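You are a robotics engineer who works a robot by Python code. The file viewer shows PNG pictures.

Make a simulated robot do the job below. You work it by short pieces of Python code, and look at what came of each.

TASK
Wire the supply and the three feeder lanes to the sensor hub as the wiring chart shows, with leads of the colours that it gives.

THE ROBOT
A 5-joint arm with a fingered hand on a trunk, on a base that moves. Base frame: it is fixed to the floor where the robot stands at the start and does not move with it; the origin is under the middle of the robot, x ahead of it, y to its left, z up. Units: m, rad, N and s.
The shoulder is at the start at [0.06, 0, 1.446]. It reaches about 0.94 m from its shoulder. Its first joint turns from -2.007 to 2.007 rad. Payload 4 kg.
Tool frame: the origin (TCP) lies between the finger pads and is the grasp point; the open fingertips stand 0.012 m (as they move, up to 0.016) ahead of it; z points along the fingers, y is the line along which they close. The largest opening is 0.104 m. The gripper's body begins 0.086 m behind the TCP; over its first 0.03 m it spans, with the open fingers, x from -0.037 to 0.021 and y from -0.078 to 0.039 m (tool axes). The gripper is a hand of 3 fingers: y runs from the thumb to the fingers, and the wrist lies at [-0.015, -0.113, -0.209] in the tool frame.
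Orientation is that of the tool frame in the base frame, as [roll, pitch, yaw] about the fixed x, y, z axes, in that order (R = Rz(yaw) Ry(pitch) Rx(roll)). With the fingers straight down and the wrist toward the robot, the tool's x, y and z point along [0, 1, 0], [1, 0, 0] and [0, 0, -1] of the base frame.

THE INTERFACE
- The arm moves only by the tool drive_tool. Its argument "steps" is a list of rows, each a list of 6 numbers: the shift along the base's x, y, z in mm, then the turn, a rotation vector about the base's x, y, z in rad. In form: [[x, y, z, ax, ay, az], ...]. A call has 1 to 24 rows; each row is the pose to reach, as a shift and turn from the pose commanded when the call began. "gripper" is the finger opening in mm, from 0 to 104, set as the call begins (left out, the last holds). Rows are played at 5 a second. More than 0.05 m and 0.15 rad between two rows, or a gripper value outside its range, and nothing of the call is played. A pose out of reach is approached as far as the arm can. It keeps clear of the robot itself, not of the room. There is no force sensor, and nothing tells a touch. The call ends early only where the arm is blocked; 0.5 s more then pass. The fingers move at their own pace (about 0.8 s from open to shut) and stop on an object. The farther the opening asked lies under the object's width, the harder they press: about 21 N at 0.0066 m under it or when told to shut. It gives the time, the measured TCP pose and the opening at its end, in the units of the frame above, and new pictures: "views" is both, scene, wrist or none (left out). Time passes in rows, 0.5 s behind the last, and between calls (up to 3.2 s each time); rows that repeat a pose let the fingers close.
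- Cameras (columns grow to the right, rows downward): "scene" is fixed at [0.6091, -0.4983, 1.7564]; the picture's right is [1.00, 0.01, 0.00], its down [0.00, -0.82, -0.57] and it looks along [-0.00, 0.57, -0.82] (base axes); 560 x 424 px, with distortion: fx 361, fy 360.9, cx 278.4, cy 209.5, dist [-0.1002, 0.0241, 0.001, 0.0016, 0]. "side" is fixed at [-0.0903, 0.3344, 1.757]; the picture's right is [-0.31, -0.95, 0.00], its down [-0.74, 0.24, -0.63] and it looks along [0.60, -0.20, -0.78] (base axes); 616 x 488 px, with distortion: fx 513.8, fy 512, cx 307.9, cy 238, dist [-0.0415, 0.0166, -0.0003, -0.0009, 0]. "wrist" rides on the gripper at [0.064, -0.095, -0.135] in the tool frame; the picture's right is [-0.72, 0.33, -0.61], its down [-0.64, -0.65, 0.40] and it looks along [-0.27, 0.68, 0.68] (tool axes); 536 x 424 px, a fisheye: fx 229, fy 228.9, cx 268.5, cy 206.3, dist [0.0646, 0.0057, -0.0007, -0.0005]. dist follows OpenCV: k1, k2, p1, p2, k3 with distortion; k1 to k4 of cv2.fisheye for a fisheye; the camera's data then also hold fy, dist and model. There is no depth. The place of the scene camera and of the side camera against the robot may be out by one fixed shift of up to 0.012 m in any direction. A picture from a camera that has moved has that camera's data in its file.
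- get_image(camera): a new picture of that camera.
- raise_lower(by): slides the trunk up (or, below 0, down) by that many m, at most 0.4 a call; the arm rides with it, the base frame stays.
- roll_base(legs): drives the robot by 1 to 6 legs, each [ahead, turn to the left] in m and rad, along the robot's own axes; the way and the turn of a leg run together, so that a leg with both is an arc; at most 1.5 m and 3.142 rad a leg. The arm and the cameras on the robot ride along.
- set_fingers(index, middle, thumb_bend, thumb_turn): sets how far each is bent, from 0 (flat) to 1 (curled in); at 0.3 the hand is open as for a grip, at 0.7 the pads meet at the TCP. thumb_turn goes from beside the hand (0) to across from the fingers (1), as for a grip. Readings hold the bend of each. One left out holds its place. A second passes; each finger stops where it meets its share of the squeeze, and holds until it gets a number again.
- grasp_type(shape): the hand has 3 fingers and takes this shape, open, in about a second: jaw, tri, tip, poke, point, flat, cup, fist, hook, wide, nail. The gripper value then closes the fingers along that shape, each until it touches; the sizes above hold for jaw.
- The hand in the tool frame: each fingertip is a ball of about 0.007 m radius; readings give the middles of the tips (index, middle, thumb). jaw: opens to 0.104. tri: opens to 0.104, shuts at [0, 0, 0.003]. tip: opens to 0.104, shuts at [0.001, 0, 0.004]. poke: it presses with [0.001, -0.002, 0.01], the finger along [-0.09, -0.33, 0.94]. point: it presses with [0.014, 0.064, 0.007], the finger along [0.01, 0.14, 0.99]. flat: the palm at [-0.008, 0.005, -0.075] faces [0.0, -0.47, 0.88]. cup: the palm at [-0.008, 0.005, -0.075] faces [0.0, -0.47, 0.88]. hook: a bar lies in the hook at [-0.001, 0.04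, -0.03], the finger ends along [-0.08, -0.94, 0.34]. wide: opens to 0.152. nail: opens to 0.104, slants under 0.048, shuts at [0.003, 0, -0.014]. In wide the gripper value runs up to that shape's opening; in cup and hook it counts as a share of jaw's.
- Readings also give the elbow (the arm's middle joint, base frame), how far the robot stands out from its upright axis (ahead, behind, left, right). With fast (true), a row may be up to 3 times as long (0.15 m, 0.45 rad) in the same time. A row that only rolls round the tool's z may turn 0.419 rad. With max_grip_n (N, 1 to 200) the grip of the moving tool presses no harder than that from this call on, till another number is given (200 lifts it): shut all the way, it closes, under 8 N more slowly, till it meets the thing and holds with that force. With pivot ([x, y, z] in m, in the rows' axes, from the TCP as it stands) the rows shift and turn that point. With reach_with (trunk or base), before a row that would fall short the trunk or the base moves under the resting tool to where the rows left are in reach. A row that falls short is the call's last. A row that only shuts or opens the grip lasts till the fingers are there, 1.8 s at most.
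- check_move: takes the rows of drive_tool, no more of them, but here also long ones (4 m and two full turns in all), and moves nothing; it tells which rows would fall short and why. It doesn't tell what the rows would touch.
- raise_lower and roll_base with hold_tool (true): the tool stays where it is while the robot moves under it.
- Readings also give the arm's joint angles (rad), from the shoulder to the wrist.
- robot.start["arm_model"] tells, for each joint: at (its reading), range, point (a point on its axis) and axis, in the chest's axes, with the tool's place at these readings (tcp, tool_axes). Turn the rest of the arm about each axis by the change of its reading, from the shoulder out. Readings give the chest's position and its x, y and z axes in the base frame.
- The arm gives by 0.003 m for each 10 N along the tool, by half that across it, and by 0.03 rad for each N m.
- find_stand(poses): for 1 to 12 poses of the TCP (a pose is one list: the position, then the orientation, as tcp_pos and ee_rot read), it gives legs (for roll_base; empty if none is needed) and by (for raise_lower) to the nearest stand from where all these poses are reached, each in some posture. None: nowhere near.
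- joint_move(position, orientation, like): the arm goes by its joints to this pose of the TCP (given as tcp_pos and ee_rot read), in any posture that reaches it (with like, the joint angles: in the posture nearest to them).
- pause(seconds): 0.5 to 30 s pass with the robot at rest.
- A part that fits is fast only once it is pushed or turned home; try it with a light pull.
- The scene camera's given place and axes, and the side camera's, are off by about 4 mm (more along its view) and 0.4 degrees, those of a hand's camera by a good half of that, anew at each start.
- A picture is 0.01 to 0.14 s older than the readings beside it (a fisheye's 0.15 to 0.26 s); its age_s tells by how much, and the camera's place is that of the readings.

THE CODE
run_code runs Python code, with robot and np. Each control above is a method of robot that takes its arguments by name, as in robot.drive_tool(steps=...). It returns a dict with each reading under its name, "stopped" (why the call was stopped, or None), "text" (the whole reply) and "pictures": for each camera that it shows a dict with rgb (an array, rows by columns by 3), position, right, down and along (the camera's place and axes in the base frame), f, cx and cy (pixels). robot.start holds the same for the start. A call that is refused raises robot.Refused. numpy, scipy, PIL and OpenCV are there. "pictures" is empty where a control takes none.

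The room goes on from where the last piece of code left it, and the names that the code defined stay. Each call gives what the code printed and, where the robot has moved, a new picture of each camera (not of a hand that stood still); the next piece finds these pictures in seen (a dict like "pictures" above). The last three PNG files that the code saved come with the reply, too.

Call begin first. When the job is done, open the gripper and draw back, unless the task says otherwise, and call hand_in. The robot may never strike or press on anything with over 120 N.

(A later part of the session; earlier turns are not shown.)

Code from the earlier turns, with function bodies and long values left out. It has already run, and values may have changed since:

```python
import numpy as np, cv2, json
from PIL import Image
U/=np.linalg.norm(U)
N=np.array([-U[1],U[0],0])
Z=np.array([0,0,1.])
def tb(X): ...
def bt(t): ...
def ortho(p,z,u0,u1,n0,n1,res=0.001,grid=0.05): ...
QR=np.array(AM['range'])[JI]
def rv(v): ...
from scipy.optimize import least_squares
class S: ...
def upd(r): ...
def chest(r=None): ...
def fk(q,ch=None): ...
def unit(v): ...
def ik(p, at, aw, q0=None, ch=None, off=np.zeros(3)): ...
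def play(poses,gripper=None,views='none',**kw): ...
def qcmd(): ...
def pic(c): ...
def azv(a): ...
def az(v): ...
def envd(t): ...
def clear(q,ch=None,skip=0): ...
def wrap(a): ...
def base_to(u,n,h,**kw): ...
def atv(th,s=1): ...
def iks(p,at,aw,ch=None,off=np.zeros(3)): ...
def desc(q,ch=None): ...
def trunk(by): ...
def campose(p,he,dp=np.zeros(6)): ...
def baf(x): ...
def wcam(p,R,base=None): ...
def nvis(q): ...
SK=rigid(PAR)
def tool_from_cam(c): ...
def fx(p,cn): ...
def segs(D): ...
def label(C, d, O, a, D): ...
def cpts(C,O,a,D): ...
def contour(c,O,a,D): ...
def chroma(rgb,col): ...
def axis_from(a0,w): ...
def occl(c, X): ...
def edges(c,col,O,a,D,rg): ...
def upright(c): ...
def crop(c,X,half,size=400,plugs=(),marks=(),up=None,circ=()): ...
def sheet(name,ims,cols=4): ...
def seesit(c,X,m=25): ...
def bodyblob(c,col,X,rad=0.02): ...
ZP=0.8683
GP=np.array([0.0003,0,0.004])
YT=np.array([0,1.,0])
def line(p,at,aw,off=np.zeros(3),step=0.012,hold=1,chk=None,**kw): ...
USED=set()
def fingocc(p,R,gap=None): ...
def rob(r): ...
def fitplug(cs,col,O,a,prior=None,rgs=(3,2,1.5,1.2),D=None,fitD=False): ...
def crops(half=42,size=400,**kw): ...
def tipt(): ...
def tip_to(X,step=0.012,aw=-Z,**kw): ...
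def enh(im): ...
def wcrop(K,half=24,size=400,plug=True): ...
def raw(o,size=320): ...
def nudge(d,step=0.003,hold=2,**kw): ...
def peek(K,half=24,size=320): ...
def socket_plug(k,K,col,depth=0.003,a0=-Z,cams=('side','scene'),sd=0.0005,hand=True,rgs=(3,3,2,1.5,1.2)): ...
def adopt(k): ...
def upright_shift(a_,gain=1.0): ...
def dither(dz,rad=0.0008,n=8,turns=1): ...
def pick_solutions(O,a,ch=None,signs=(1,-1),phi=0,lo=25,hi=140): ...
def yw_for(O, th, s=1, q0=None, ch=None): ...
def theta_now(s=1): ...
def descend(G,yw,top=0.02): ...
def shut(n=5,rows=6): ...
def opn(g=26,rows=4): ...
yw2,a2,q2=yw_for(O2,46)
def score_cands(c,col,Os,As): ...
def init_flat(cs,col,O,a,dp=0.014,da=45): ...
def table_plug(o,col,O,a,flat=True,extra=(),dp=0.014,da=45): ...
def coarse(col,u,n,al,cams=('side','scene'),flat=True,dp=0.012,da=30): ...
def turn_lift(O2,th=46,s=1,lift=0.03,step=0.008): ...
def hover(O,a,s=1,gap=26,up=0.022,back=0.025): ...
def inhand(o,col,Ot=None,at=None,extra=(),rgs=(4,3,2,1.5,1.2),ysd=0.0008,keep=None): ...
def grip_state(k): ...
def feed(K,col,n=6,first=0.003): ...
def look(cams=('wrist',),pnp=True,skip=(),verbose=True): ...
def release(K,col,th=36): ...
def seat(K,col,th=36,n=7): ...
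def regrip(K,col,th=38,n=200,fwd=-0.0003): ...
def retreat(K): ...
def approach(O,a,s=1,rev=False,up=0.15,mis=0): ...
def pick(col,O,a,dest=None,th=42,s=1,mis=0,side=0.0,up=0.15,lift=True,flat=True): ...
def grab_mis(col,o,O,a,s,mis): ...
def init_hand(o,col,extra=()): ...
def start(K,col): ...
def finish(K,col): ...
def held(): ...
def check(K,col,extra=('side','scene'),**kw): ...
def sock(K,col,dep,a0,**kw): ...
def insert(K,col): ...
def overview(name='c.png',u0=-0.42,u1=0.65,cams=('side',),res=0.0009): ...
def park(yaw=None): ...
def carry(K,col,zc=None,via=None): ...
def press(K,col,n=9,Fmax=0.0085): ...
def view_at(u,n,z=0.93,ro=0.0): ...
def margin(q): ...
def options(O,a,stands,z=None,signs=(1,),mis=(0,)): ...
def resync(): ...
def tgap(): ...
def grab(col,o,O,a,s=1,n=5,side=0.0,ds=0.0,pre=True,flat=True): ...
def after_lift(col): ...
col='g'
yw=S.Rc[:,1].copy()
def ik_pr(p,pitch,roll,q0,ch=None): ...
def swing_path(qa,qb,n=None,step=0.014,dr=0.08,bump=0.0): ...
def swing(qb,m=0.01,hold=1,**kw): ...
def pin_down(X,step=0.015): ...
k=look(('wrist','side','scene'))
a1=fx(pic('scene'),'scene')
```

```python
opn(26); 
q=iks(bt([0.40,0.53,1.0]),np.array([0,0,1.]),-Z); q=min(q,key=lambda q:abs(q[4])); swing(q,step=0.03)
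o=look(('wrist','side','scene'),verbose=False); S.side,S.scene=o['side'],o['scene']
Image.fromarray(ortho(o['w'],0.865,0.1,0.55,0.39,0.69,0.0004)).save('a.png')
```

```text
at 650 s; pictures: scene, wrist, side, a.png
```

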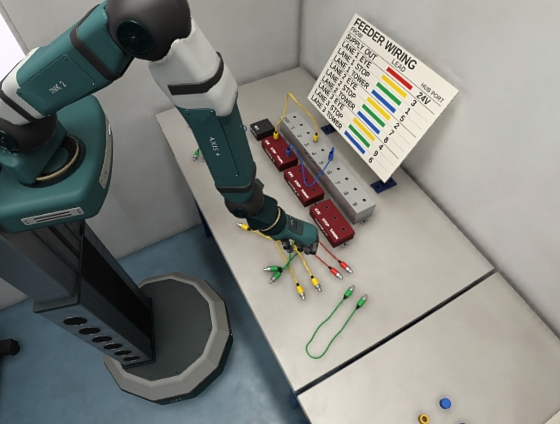

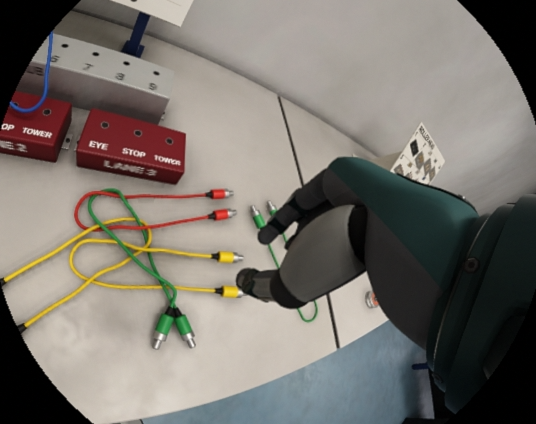

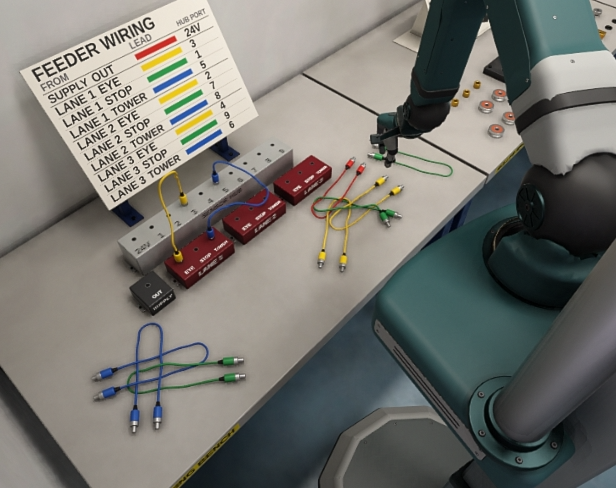

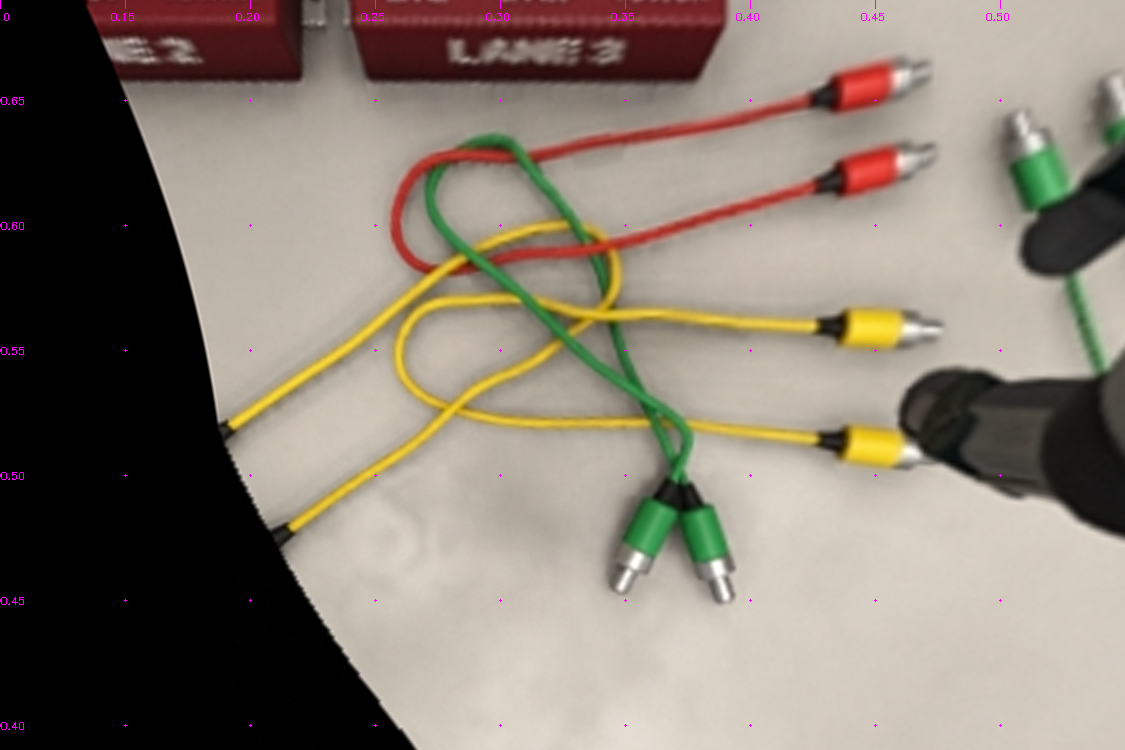

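```python
O,a,c=table_plug(o,'g',bt([0.359,0.478,ZP]),azv(245),dp=0.006,da=15); GL=(O,a)
O,a,c=table_plug(o,'g',bt([0.383,0.477,ZP]),azv(290),dp=0.006,da=15); GR=(O,a)
options(*GL,[(0.5,0.07),(0.56,0.07),(0.62,0.06)],1.375)
def travel(u,n,h,z=None):
    q=qcmd()
    if S.pc[2]<1.04: line(S.pc+Z*(1.05-S.pc[2]),S.Rc.T@-Z,-Z,step=0.025,hold=0)
    zc=chest()[0][2]
    if z is not None and z>zc+0.015: trunk(z-zc)
    qt=np.array([0.0,0.55,2.4,-0.7,float(np.clip(q[4],-1.2,1.2))]); swing(qt,step=0.03,dr=0.11,m=0.03)
    base_to(u,n,h)
    zc=chest()[0][2]
    if z is not None and z<zc-0.015: trunk(z-zc)
    resync()
travel(0.56,0.06,125,1.375)
```

```text
plug [0.3584 0.4791 0.8683] az 241.1 a_z -0.000 score 12.1 {'rms': 0.35, 'n': [73], 'sd': array([0.12, 0.1 , 0.1 ])}
plug [0.3797 0.4769 0.8683] az 287.5 a_z -0.001 score 12.0 {'rms': 0.27, 'n': [76], 'sd': array([0.1 , 0.11, 0.1 ])}
(0.5, 0.07) mis 0 s 1 th 127 margin 0.39 q=[-0.05  1.45  2.17 -1.36 -0.9 ] psi=112 zaz=61 yaz=151 clr=(0.015, 'table', 2)
(0.56, 0.07) mis 0 s 1 th 119 margin 0.43 q=[-0.04  1.37  2.13 -1.15 -0.74] psi=118 zaz=61 yaz=151 clr=(0.0167, 'table', 2)
(0.62, 0.06) mis 0 s 1 th 113 margin 0.53 q=[-0.02  1.32  2.04 -0.96 -0.62] psi=123 zaz=61 yaz=151 clr=(0.0176, 'table', 2)
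base (0.1137, 'bench2', 1) [[0.0, -1.325], [0.451, 0.0], [0.0, 2.189]]
stand [  0.566   0.059 125.521] None (array([ 0.5, -1.8, -0.7]), array([ 0.   ,  0.002, -0.003]))
resync [-0.2 -2.1 -0.5] [ 0.4  2.2 -2.9]
at 666 s; pictures: scene, wrist, side
```

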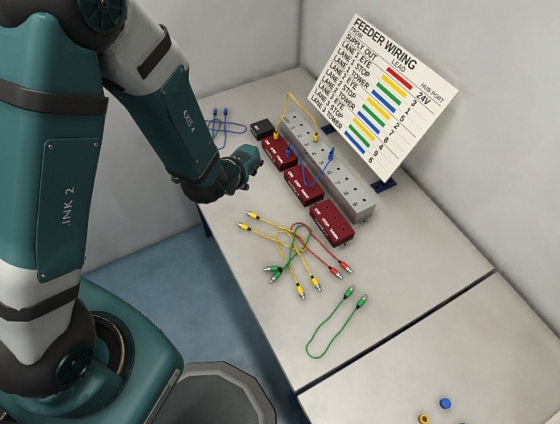

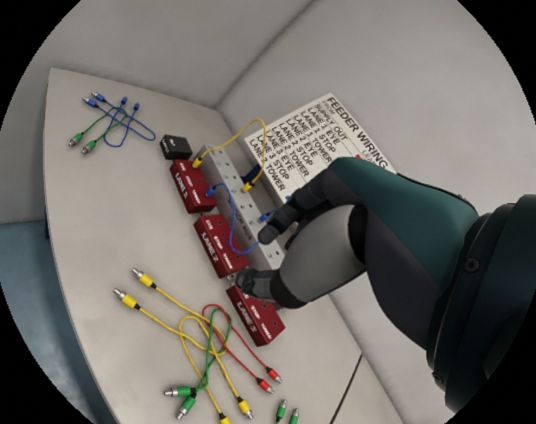

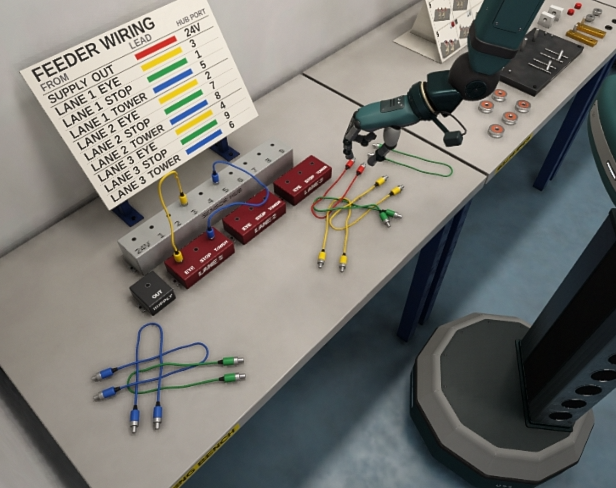

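```python
def approach(O,a,s=1,rev=False,up=0.10,mis=0):
    ah=rv(Z*np.radians(mis))@unit([a[0],a[1],0]); sols=pick_solutions(O,ah,signs=(s,),lo=36,hi=142)
    s,th,q,yw=max(sols,key=lambda x_:clear(x_[2],None,2)[0]); print('  sol',round(th),desc(q))
    qm,e=ik(O+Z*up-ah*0.02*s,YT,yw,q,None,GP); assert e<1e-3,e
    if abs(S.r['finger_gap']-0.026)>0.004: opn(26,1)
    swing(qm,step=0.03,dr=0.11,m=0.02,hold=0); return ah
col='g'; O,a=GL; ah=approach(O,a); o=hover(O,ah,up=0.03,gap=24); O,a,c=table_plug(o,col,O,a,dp=0.005,da=10)
yw=unit(np.cross(a,Z)); e=o['p']-S.pc; G=O-e; G[2]=ZP+0.0018-e[2]
descend(G+a*0.022,yw,0.02); line(G,YT,yw,GP,0.004)
o=look(); O,a,c=table_plug(o,col,O,a,dp=0.006,da=15)
sheet('a.png',[crop(c,o['p'],60,500,[(O,a)])])
```

```text
sol 121 q=[ 0.15  1.37  2.1  -1.14 -0.78] psi=117 zaz=61 yaz=151 clr=(0.0164, 'table', 2)
plug [0.3586 0.481  0.8683] az 240.3 a_z -0.000 score 11.5 {'rms': 0.24, 'n': [42], 'sd': array([0.19, 0.16, 0.1 ])}
plug [0.358  0.4788 0.8683] az 246.9 a_z -0.000 score 9.6 {'rms': 0.2, 'n': [47], 'sd': array([0.24, 0.14, 0.1 ])}
at 675 s; pictures: scene, wrist, side, a.png
```

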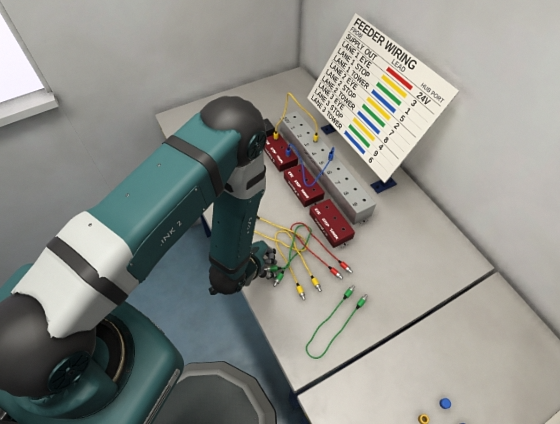

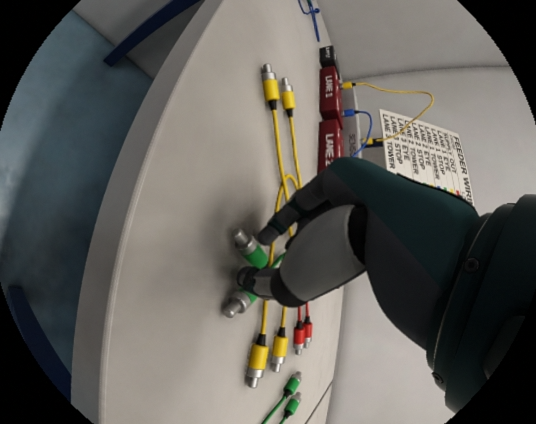

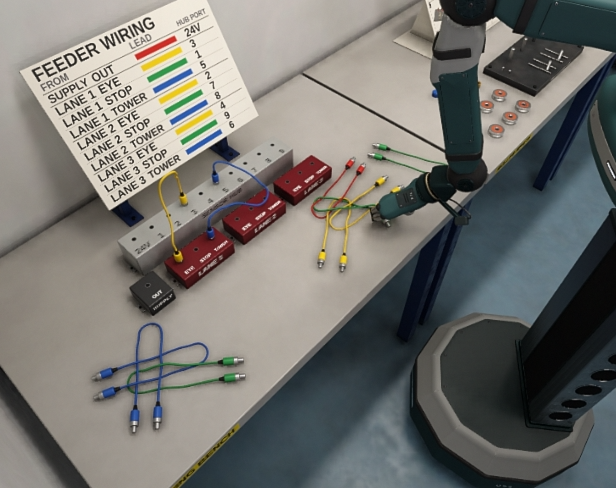

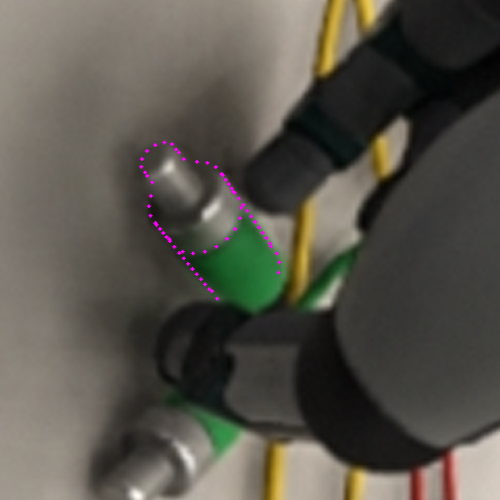

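```python
yw=unit(np.cross(a,Z)); e=o['p']-S.pc; G=O-e; G[2]=ZP+0.0008-e[2]; S.G=G
line(G-Z*0.001,YT,yw,GP,0.004); shut(5,7); line(G-Z*0.0025,YT,yw,GP,0.004)
S.ims=[]; turn_lift(bt([0.30,0.47,0]),72,lift=0.02); held(); after_lift(col); sheet('a.png',S.ims)
```

```text
shut gap 0.0086
lifted gap 0.0082 theta 72
inhand O [-1.9 -0.7  3. ] th 80.2 ay -5.1 tip [25.  -3.2  7.6] fwd 0.4 gap 0.0082 {'rms': 0.32, 'n': [48, 60, 0], 'sd': array([0.23, 0.17, 0.41])}
at 689 s; pictures: scene, wrist, side, a.png
```

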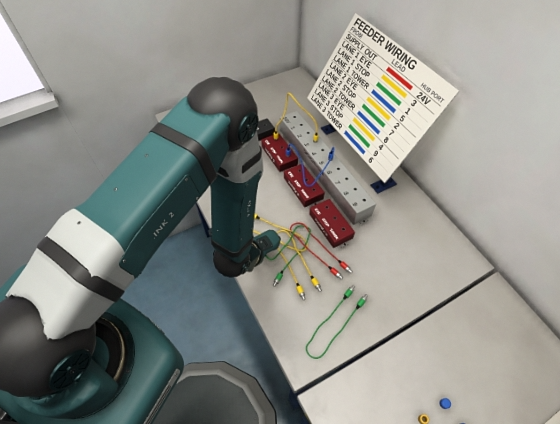

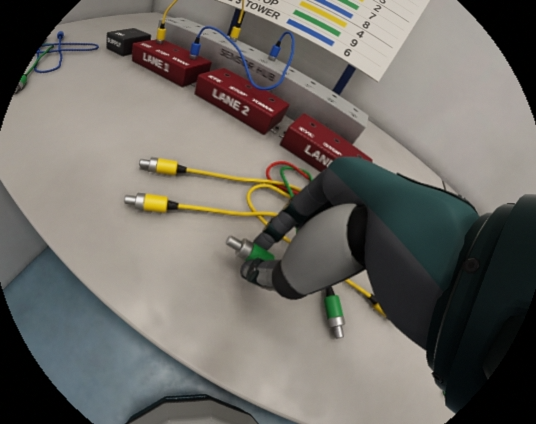

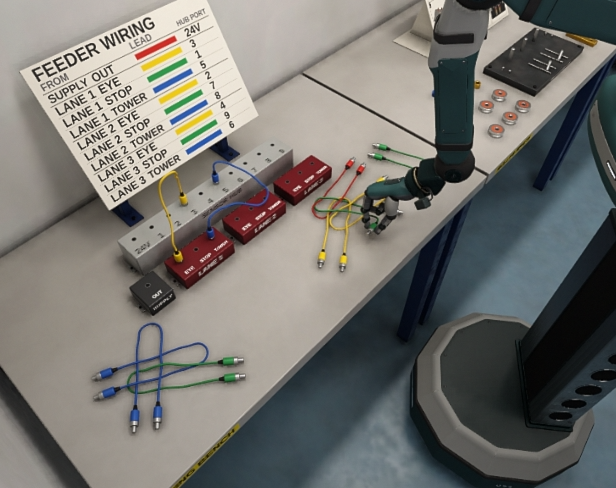

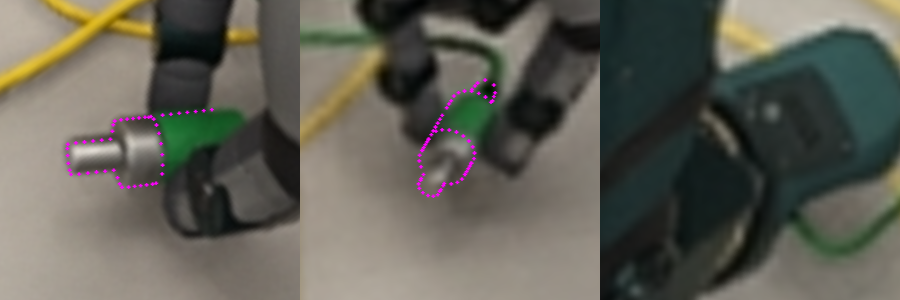

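```python
def elev(al,el): el=np.radians(el); return azv(al)*np.cos(el)+Z*np.sin(el)
def hang_plan(wps,al):
    q=qcmd(); out=[]
    for (u,n,z,el) in wps:
        q,e=ik(bt([u,n,z]),S.at,elev(al,el),q,None,S.Ot); print((u,n,z,el),'e %.4f'%e,'margin %.2f'%margin(q),desc(q)); out.append(q if e<1e-4 else None)
    return out
play([(S.pc,S.Rc)]*2,gripper=0,max_grip_n=10); held()
al=az(S.Rc@S.at); print(al)
wps=[(0.30,0.50,0.93,25),(0.29,0.55,1.0,50),(0.28,0.60,1.08,65),(0.27,0.62,1.16,78),(0.26,0.62,1.24,85),(0.24,0.6,1.31,85)]
qs=hang_plan(wps,al)
```

```text
-168.78520747714458
(0.3, 0.5, 0.93, 25) e 0.0000 margin 0.37 q=[ 0.16  1.48  2.07 -1.63  0.67] psi=116 zaz=148 yaz=83 clr=(0.064, 'table', 3)
(0.29, 0.55, 1.0, 50) e 0.0000 margin 0.20 q=[ 0.2   1.46  2.   -1.81  1.07] psi=114 zaz=148 yaz=66 clr=(0.1176, 'table', 12)
(0.28, 0.6, 1.08, 65) e 0.0000 margin 0.27 q=[ 0.22  1.29  2.02 -1.74  1.32] psi=113 zaz=149 yaz=61 clr=(0.1709, 'table', 13)
(0.27, 0.62, 1.16, 78) e 0.0000 margin 0.34 q=[ 0.21  1.1   2.1  -1.67  1.54] psi=113 zaz=150 yaz=60 clr=(0.2318, 'table', 13)
(0.26, 0.62, 1.24, 85) e 0.0000 margin 0.36 q=[ 0.2   0.89  2.2  -1.58  1.66] psi=114 zaz=151 yaz=62 clr=(0.302, 'table', 13)
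(0.24, 0.6, 1.31, 85) e 0.0000 margin 0.25 q=[ 0.15  0.65  2.31 -1.45  1.66] psi=117 zaz=154 yaz=64 clr=(0.3546, 'chart', 5)
at 690 s; pictures: scene, wrist, side
```

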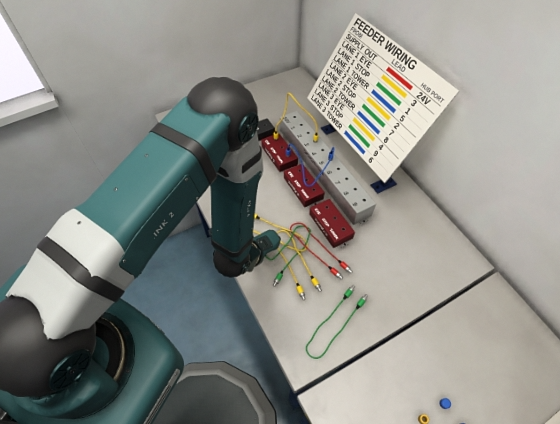

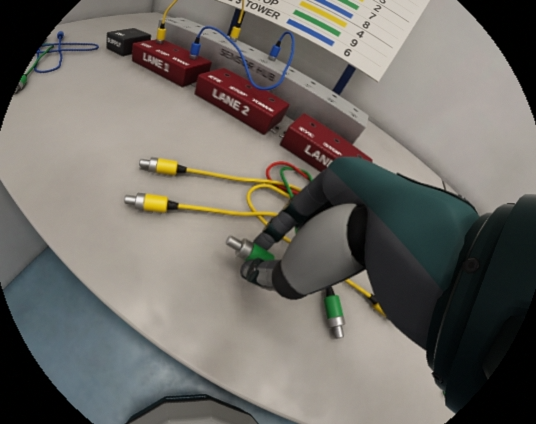

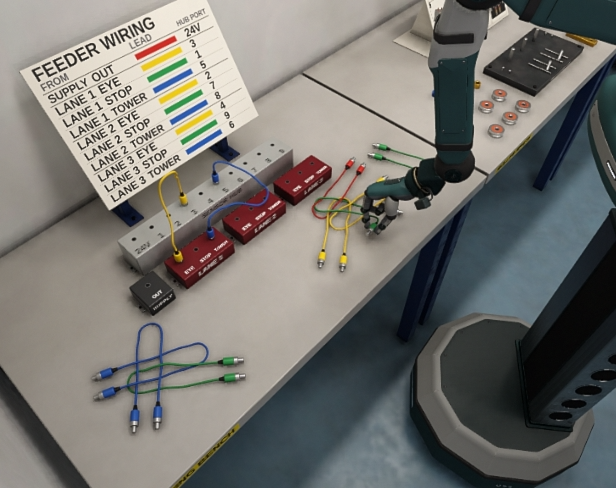

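```python
ims=[]
try:
    for q in qs[:5]:
        swing(q,step=0.01,dr=0.07); held(); c=fx(pic('side'),'side'); ims.append(crop(c,bt([0.3,0.57,0.97]),100,380,up=Z)); print(S.r['finger_gap'])
finally: sheet('a.png',ims[1:],4)
```

```text
0.0092
0.0092
0.0076
0.0079
0.0068
at 703 s; pictures: scene, wrist, side, a.png
```

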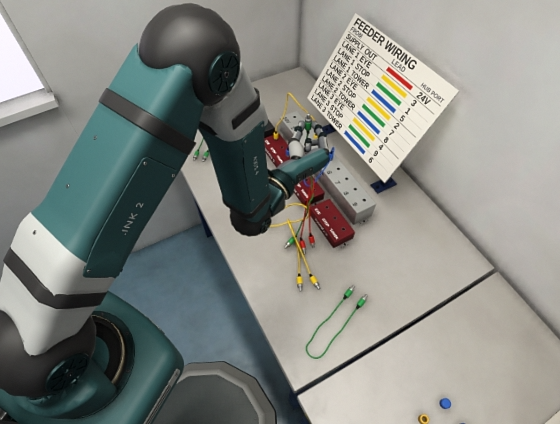

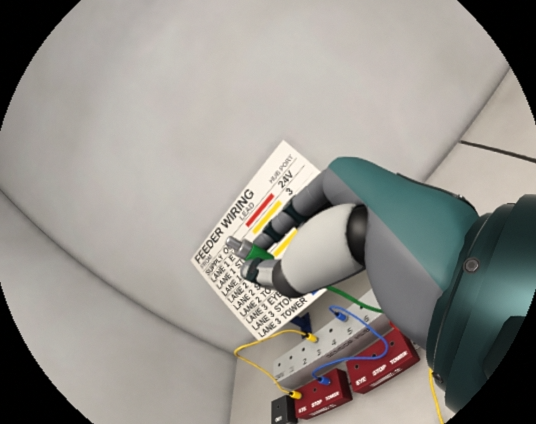

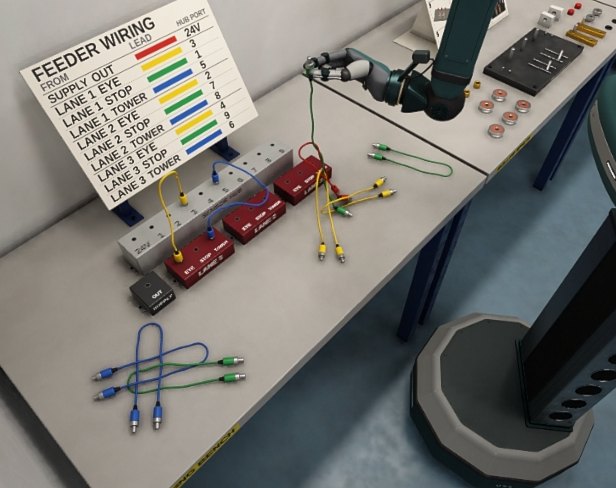

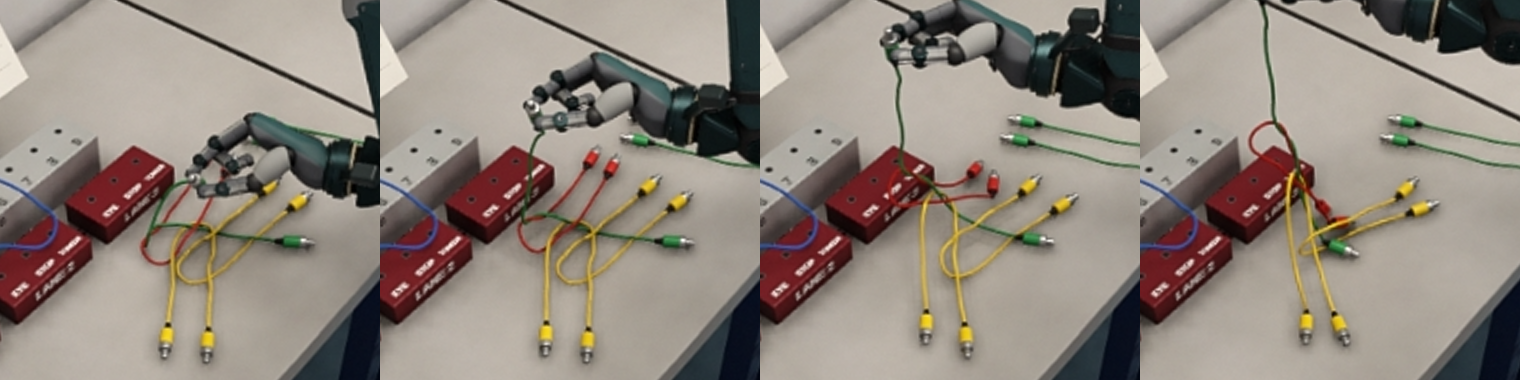

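```python
def pileview(X=(0.29,0.58,0.98),half=80,size=520):
    S.side=fx(pic('side'),'side'); S.scene=fx(pic('scene'),'scene')
    return [crop(S.side,bt(X),half,size,up=Z),crop(S.scene,bt(X),half*0.9,size,up=Z)]
def shake(v,n=5,**kw):
    p0,R0_=S.pc.copy(),S.Rc.copy(); ps=[(p0+np.array(v)*s,R0_) for i in range(n) for s in(1,-1)]
    play(ps+[(p0,R0_)]*3,**kw); held()
ims=pileview(size=400)
shake(Z*0.012+U*0.012); shake(Z*0.012+N*0.012); ims+=pileview(size=400); print(S.r['finger_gap']); sheet('a.png',ims,4)
```

```text
0.0082
at 709 s; pictures: scene, wrist, side, a.png
```

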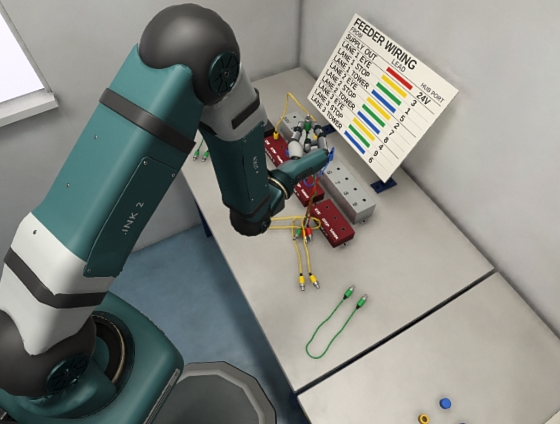

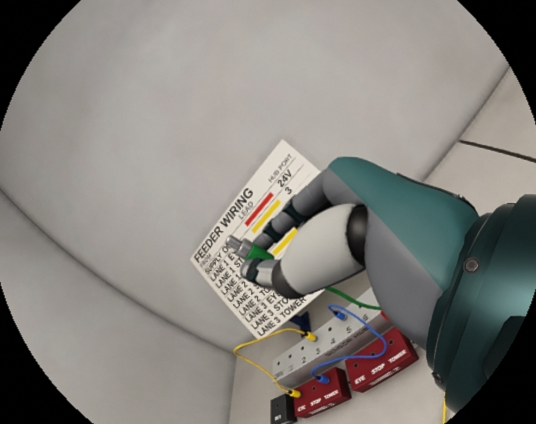

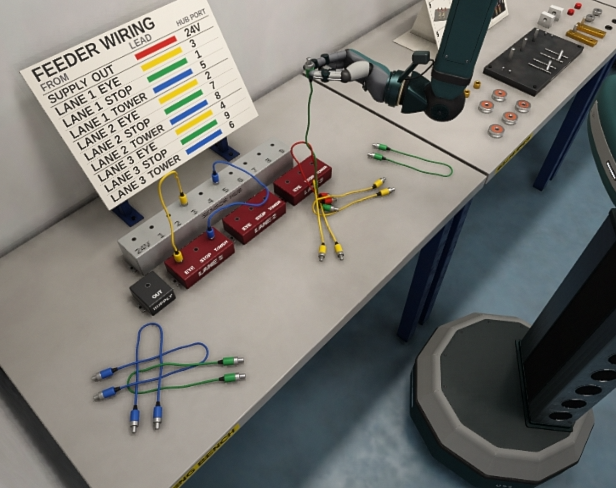

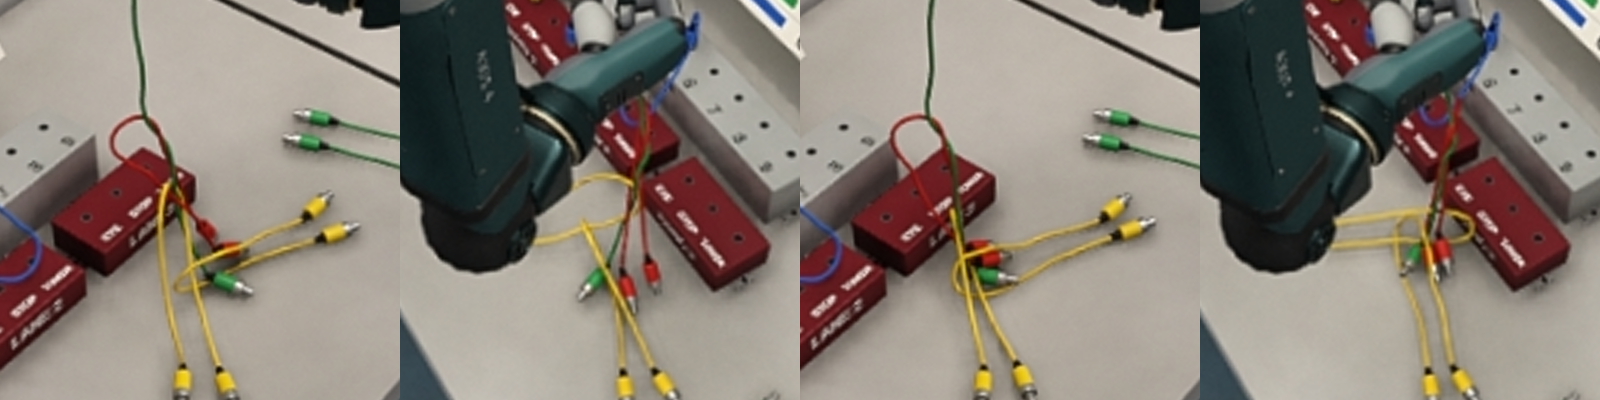

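```python
qs2=hang_plan([(0.27,0.60,1.28,85),(0.27,0.60,1.33,85)],al)
swing(qs2[0],step=0.008); held(); shake(Z*0.008+U*0.008,3); ims=pileview(size=400)
swing(qs2[1],step=0.008); held(); ims+=pileview(size=400); print(S.r['finger_gap']); sheet('a.png',ims,4)
```

```text
(0.27, 0.6, 1.28, 85) e 0.0000 margin 0.24 q=[ 0.2   0.74  2.33 -1.56  1.66] psi=114 zaz=151 yaz=61 clr=(0.3289, 'bench2', 13)
(0.27, 0.6, 1.33, 85) e 0.0000 margin 0.19 q=[ 0.2   0.58  2.38 -1.44  1.66] psi=114 zaz=151 yaz=61 clr=(0.3638, 'bench2', 13)
0.0094
at 716 s; pictures: scene, wrist, side, a.png
```

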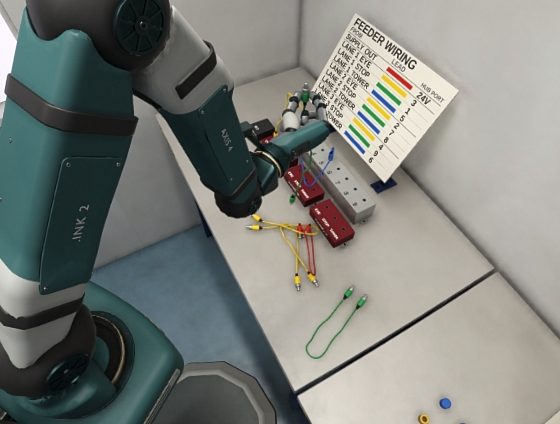

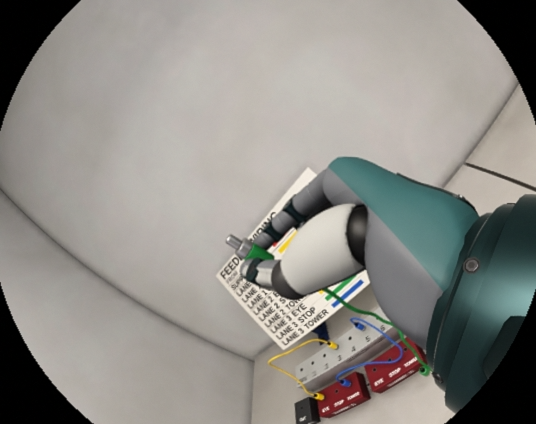

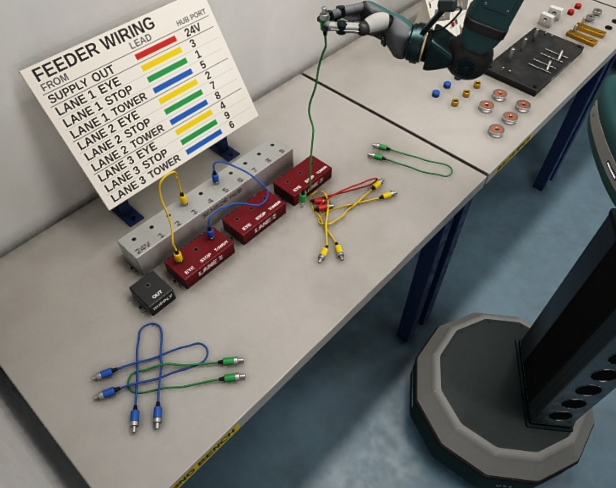

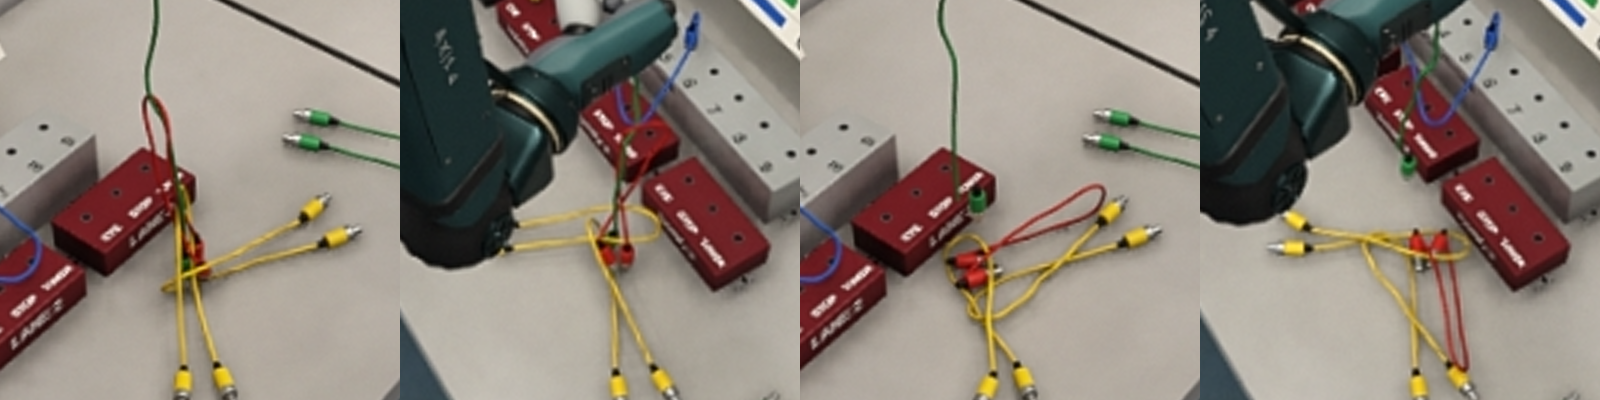

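```python
upd(robot.pause(seconds=2))
k=look(('wrist','side','scene')); init_hand(k,col); inhand(k,col,extra=('side','scene'),rgs=(4,3,2,1.5))
al=212
qs=hang_plan([(0.1,0.54,1.335,88),(-0.04,0.50,1.335,88),(-0.04,0.50,1.30,88),(0.0,0.505,1.25,88),(0.07,0.52,1.18,88),(0.12,0.55,1.09,85),(0.07,0.58,0.99,55),(0.01,0.59,0.92,25),(-0.01,0.59,0.885,5)],al)
swing(qs[0],step=0.012); swing(qs[1],step=0.012); upd(robot.pause(seconds=4)); held()
ims=pileview((-0.02,0.5,0.92),70,400)
for q in qs[2:6]: swing(q,step=0.01,dr=0.07,hold=0); held()
ims+=pileview((0.02,0.5,0.92),70,400); sheet('a.png',ims,4)
```

```text
inhand O [-0.9 -1.6  2. ] th 79.0 ay -0.7 tip [26.  -1.9  7.2] fwd -0.7 gap 0.0094 {'rms': 0.29, 'n': [46, 70, 63], 'sd': array([0.11, 0.13, 0.09])}
(0.1, 0.54, 1.335, 88) e 0.0000 margin 0.39 q=[-0.11  0.69  2.17 -1.43  1.66] psi=132 zaz=169 yaz=79 clr=(0.3779, 'table', 13)
(-0.04, 0.5, 1.335, 88) e 0.0000 margin 0.69 q=[-0.3   0.8   1.88 -1.24  1.66] psi=143 zaz=180 yaz=90 clr=(0.3793, 'table', 13)
(-0.04, 0.5, 1.3, 88) e 0.0000 margin 0.71 q=[-0.3   0.89  1.85 -1.3   1.66] psi=143 zaz=180 yaz=90 clr=(0.3443, 'table', 13)
(0.0, 0.505, 1.25, 88) e 0.0000 margin 0.57 q=[-0.26  0.98  1.89 -1.44  1.66] psi=140 zaz=177 yaz=87 clr=(0.294, 'table', 13)
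(0.07, 0.52, 1.18, 88) e 0.0000 margin 0.37 q=[-0.16  1.15  1.92 -1.64  1.66] psi=135 zaz=172 yaz=82 clr=(0.2233, 'table', 13)
(0.12, 0.55, 1.09, 85) e 0.0000 margin 0.28 q=[-0.07  1.4   1.76 -1.72  1.61] psi=129 zaz=167 yaz=76 clr=(0.136, 'table', 13)
(0.07, 0.58, 0.99, 55) e 0.0000 margin 0.51 q=[-0.09  1.61  1.39 -1.5   1.09] psi=131 zaz=164 yaz=80 clr=(0.0719, 'table', 13)
(0.01, 0.59, 0.92, 25) e 0.0000 margin 0.88 q=[-0.16  1.69  1.13 -1.13  0.59] psi=135 zaz=159 yaz=101 clr=(0.0449, 'table', 3)
(-0.01, 0.59, 0.885, 5) e 0.0000 margin 0.98 q=[-0.19  1.58  1.01 -0.39  0.35] psi=136 zaz=170 yaz=120 clr=(0.0267, 'table', 3)
at 747 s; pictures: scene, wrist, side, a.png
```

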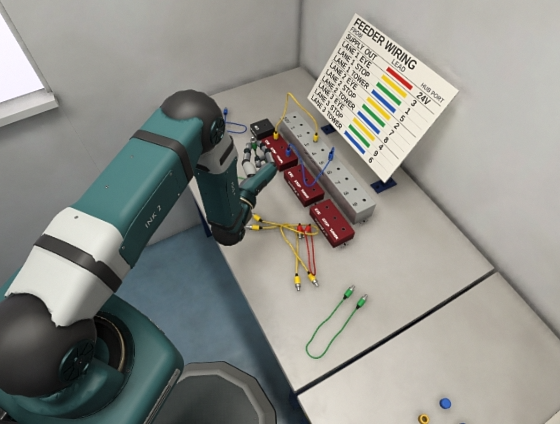

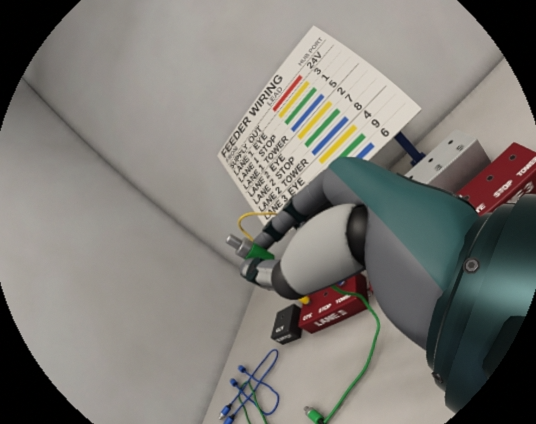

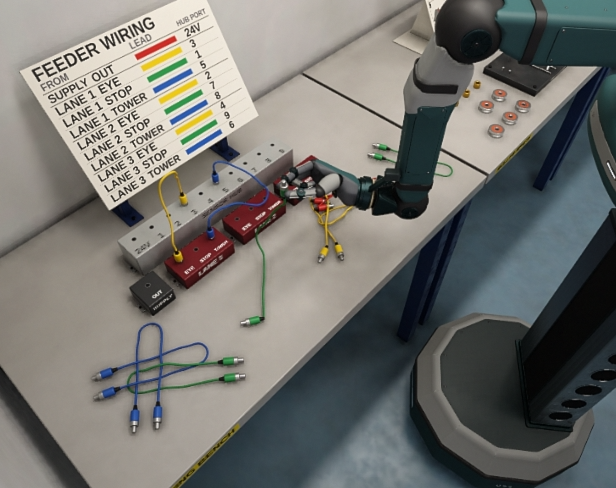

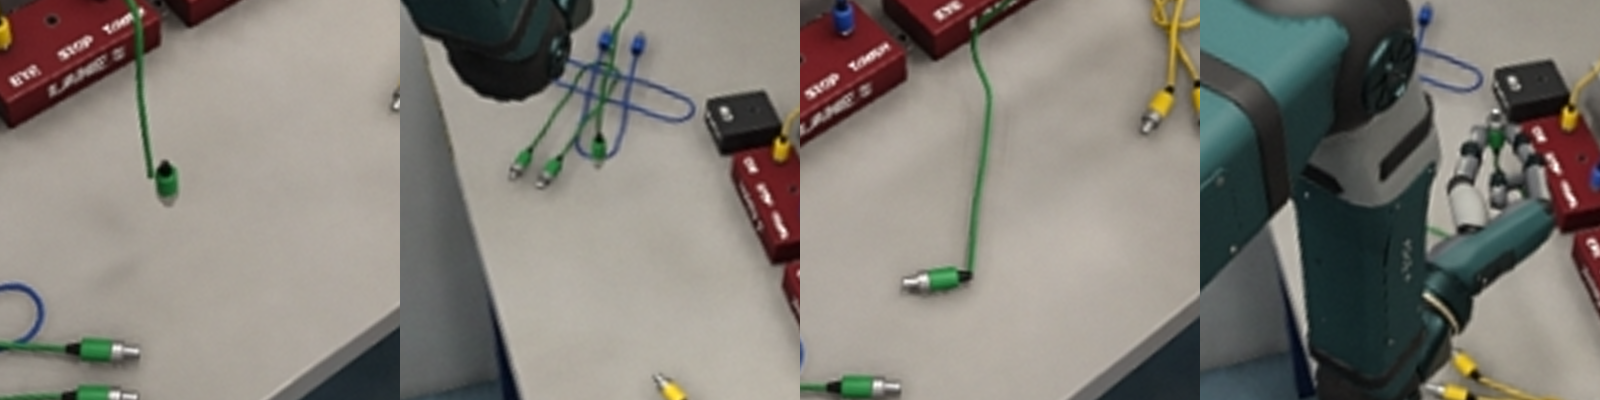

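```python
for q in qs[6:]: swing(q,step=0.01,dr=0.07,hold=0); held()
k=look(('wrist','side','scene')); S.side,S.scene=k['side'],k['scene']
X=bt([-0.04,0.5,ZP])
sheet('a.png',[crop(k['w'],X,70,600),crop(k['side'],X,35,600,up=Z)],2)
```

```text
at 755 s; pictures: scene, wrist, side, a.png
```

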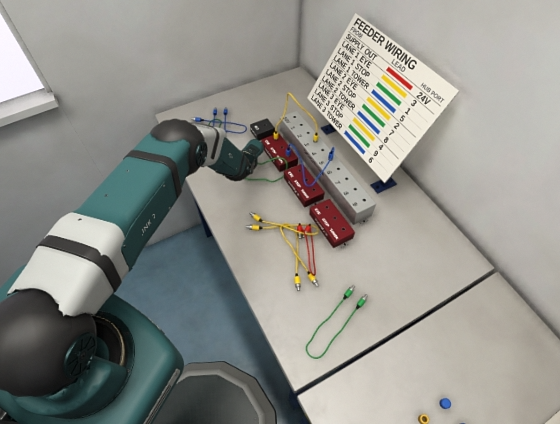

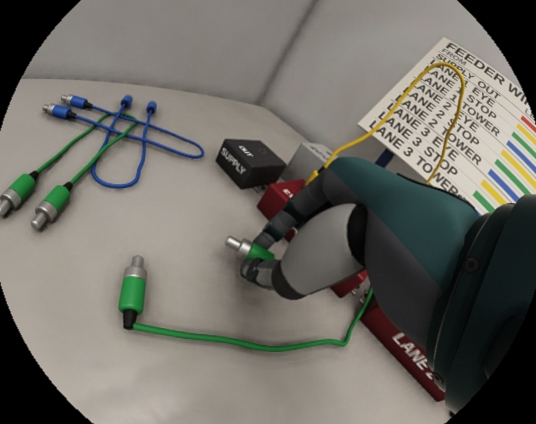

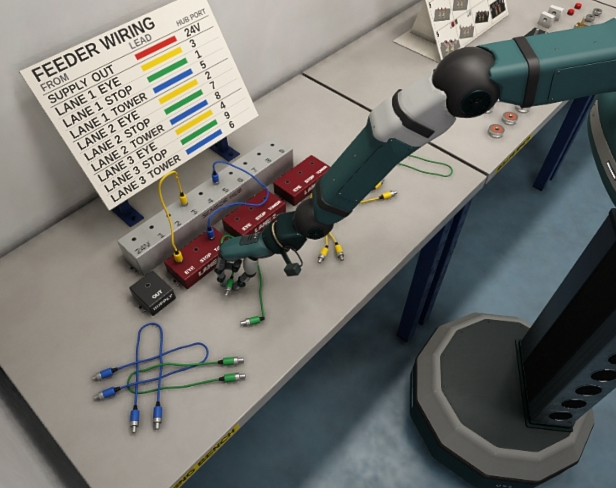

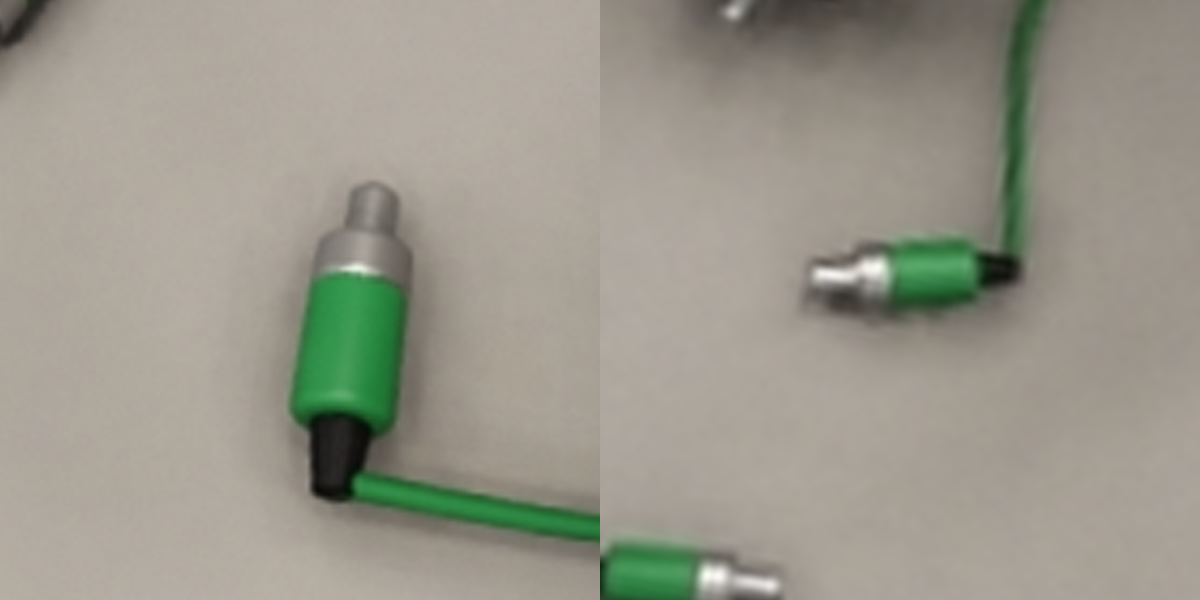

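```python
def set_down(u,n,k=None,s=1):
    k=k or look(verbose=False); e=k['p']-S.pc; th=np.degrees(np.arctan2(abs(S.at[0]),S.at[2]))
    G=bt([u,n,ZP+0.0008-e[2]]); yw,a2,q=yw_for(G,th,s)
    line(G+Z*0.008,YT,yw,GP,0.008,hold=0); line(G,YT,yw,GP,0.004,hold=1); S.G=G
    play([(S.pc,S.Rc)]*2,gripper=0,max_grip_n=5); return a2
set_down(-0.005,0.595,k); S.ims=[]
turn_lift(bt([0.02,0.595,0]),42); held(); after_lift(col); sheet('a.png',S.ims)
```

```text
lifted gap 0.0053 theta 42
pnp 7 bad [] true-cmd [-0.4  1.  -1. ]
inhand O [-1.6 -1.5  2.7] th 48.2 ay -3.5 tip [18.8 -3.2 20.9] fwd -0.1 gap 0.0053 {'rms': 0.3, 'n': [50, 53, 31], 'sd': array([0.15, 0.26, 0.33])}
at 767 s; pictures: scene, wrist, side, a.png
```

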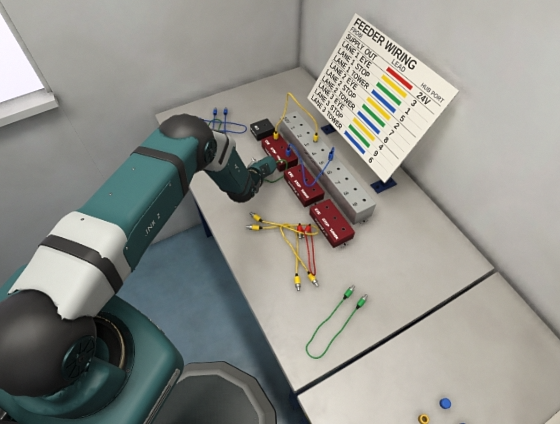

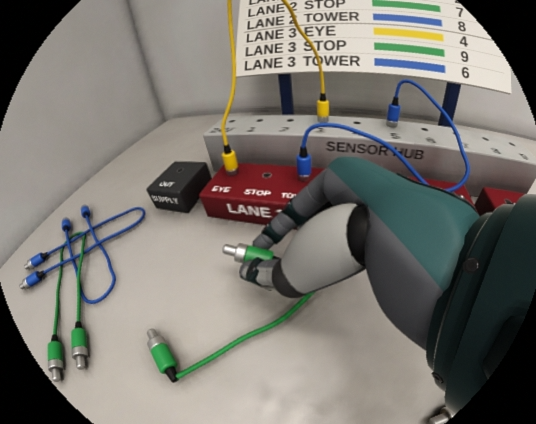

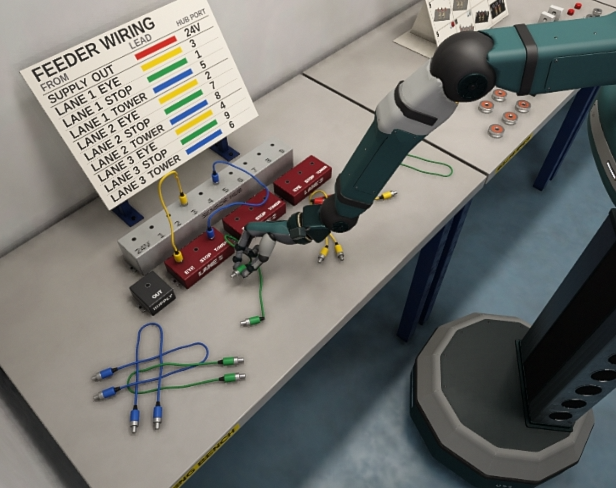

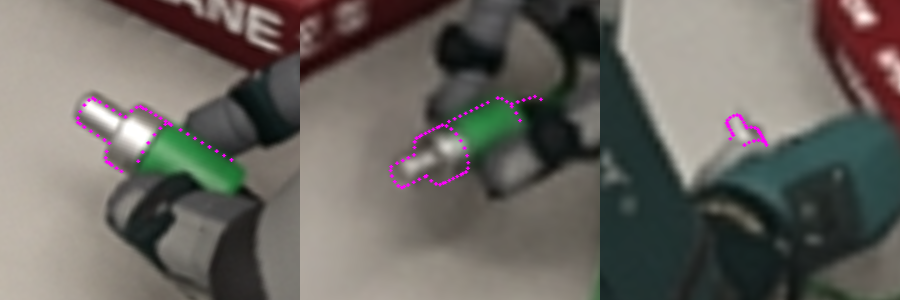

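```python
_envd=envd
def envd(t):
    D=_envd(t); ks=[k_ for k_ in USED if k_!=getattr(S,'K',None)]
    if ks:
        d=np.full(len(t),9.)
        for k_ in ks:
            s_=tb(SK[k_]); w=t-s_; w[:,2]-=np.clip(w[:,2],0,0.028); d=np.minimum(d,np.linalg.norm(w,axis=1)-0.0075)
        D['plugs']=d
    return D
K='1S'; S.K=K
for th in (36,50,56):
    for q in iks(SK[K]+Z*0.018,atv(th),-Z,None,GP): print(th,desc(q),round(margin(q),2))
carry(K,col)
```

```text
50 q=[-0.15  1.76  0.55 -0.2  -1.1 ] psi=134 zaz=89 yaz=179 clr=(0.0038, 'plugs', 2) 0.52
56 q=[-0.15  1.77  0.6  -0.33 -1.19] psi=134 zaz=92 yaz=-178 clr=(0.0041, 'plugs', 3) 0.56
q=[-0.23  1.26  1.45 -0.63 -1.03] psi=138 zaz=95 yaz=-178 clr=(0.1227, 'lanes', 3)
pnp 2 bad [] true-cmd [-2.4  2.1 -0.6]
inhand O [-1.5 -1.7  2.2] th 51.5 ay -2.9 tip [19.9 -3.1 19.3] fwd -0.6 gap 0.0053 {'rms': 0.23, 'n': [40, 0, 26], 'sd': array([0.22, 0.35, 0.16])}
  tip-socket [-2.6 -5.7 29.7] axis [-0.013 -0.054 -0.998] ['1S', '2E']
pnp 1 bad [] true-cmd [-2.3  0.8 -1. ]
inhand O [-2.  -1.3  2.1] th 52.4 ay -2.0 tip [19.7 -2.3 18.8] fwd -0.3 gap 0.0048 {'rms': 0.21, 'n': [37, 0, 27], 'sd': array([0.18, 0.26, 0.13])}
  tip-socket [-0.6 -1.8  6.6] axis [-0.014 -0.021 -1.   ] ['2E']
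at 783 s; pictures: scene, wrist, side, a.png
```

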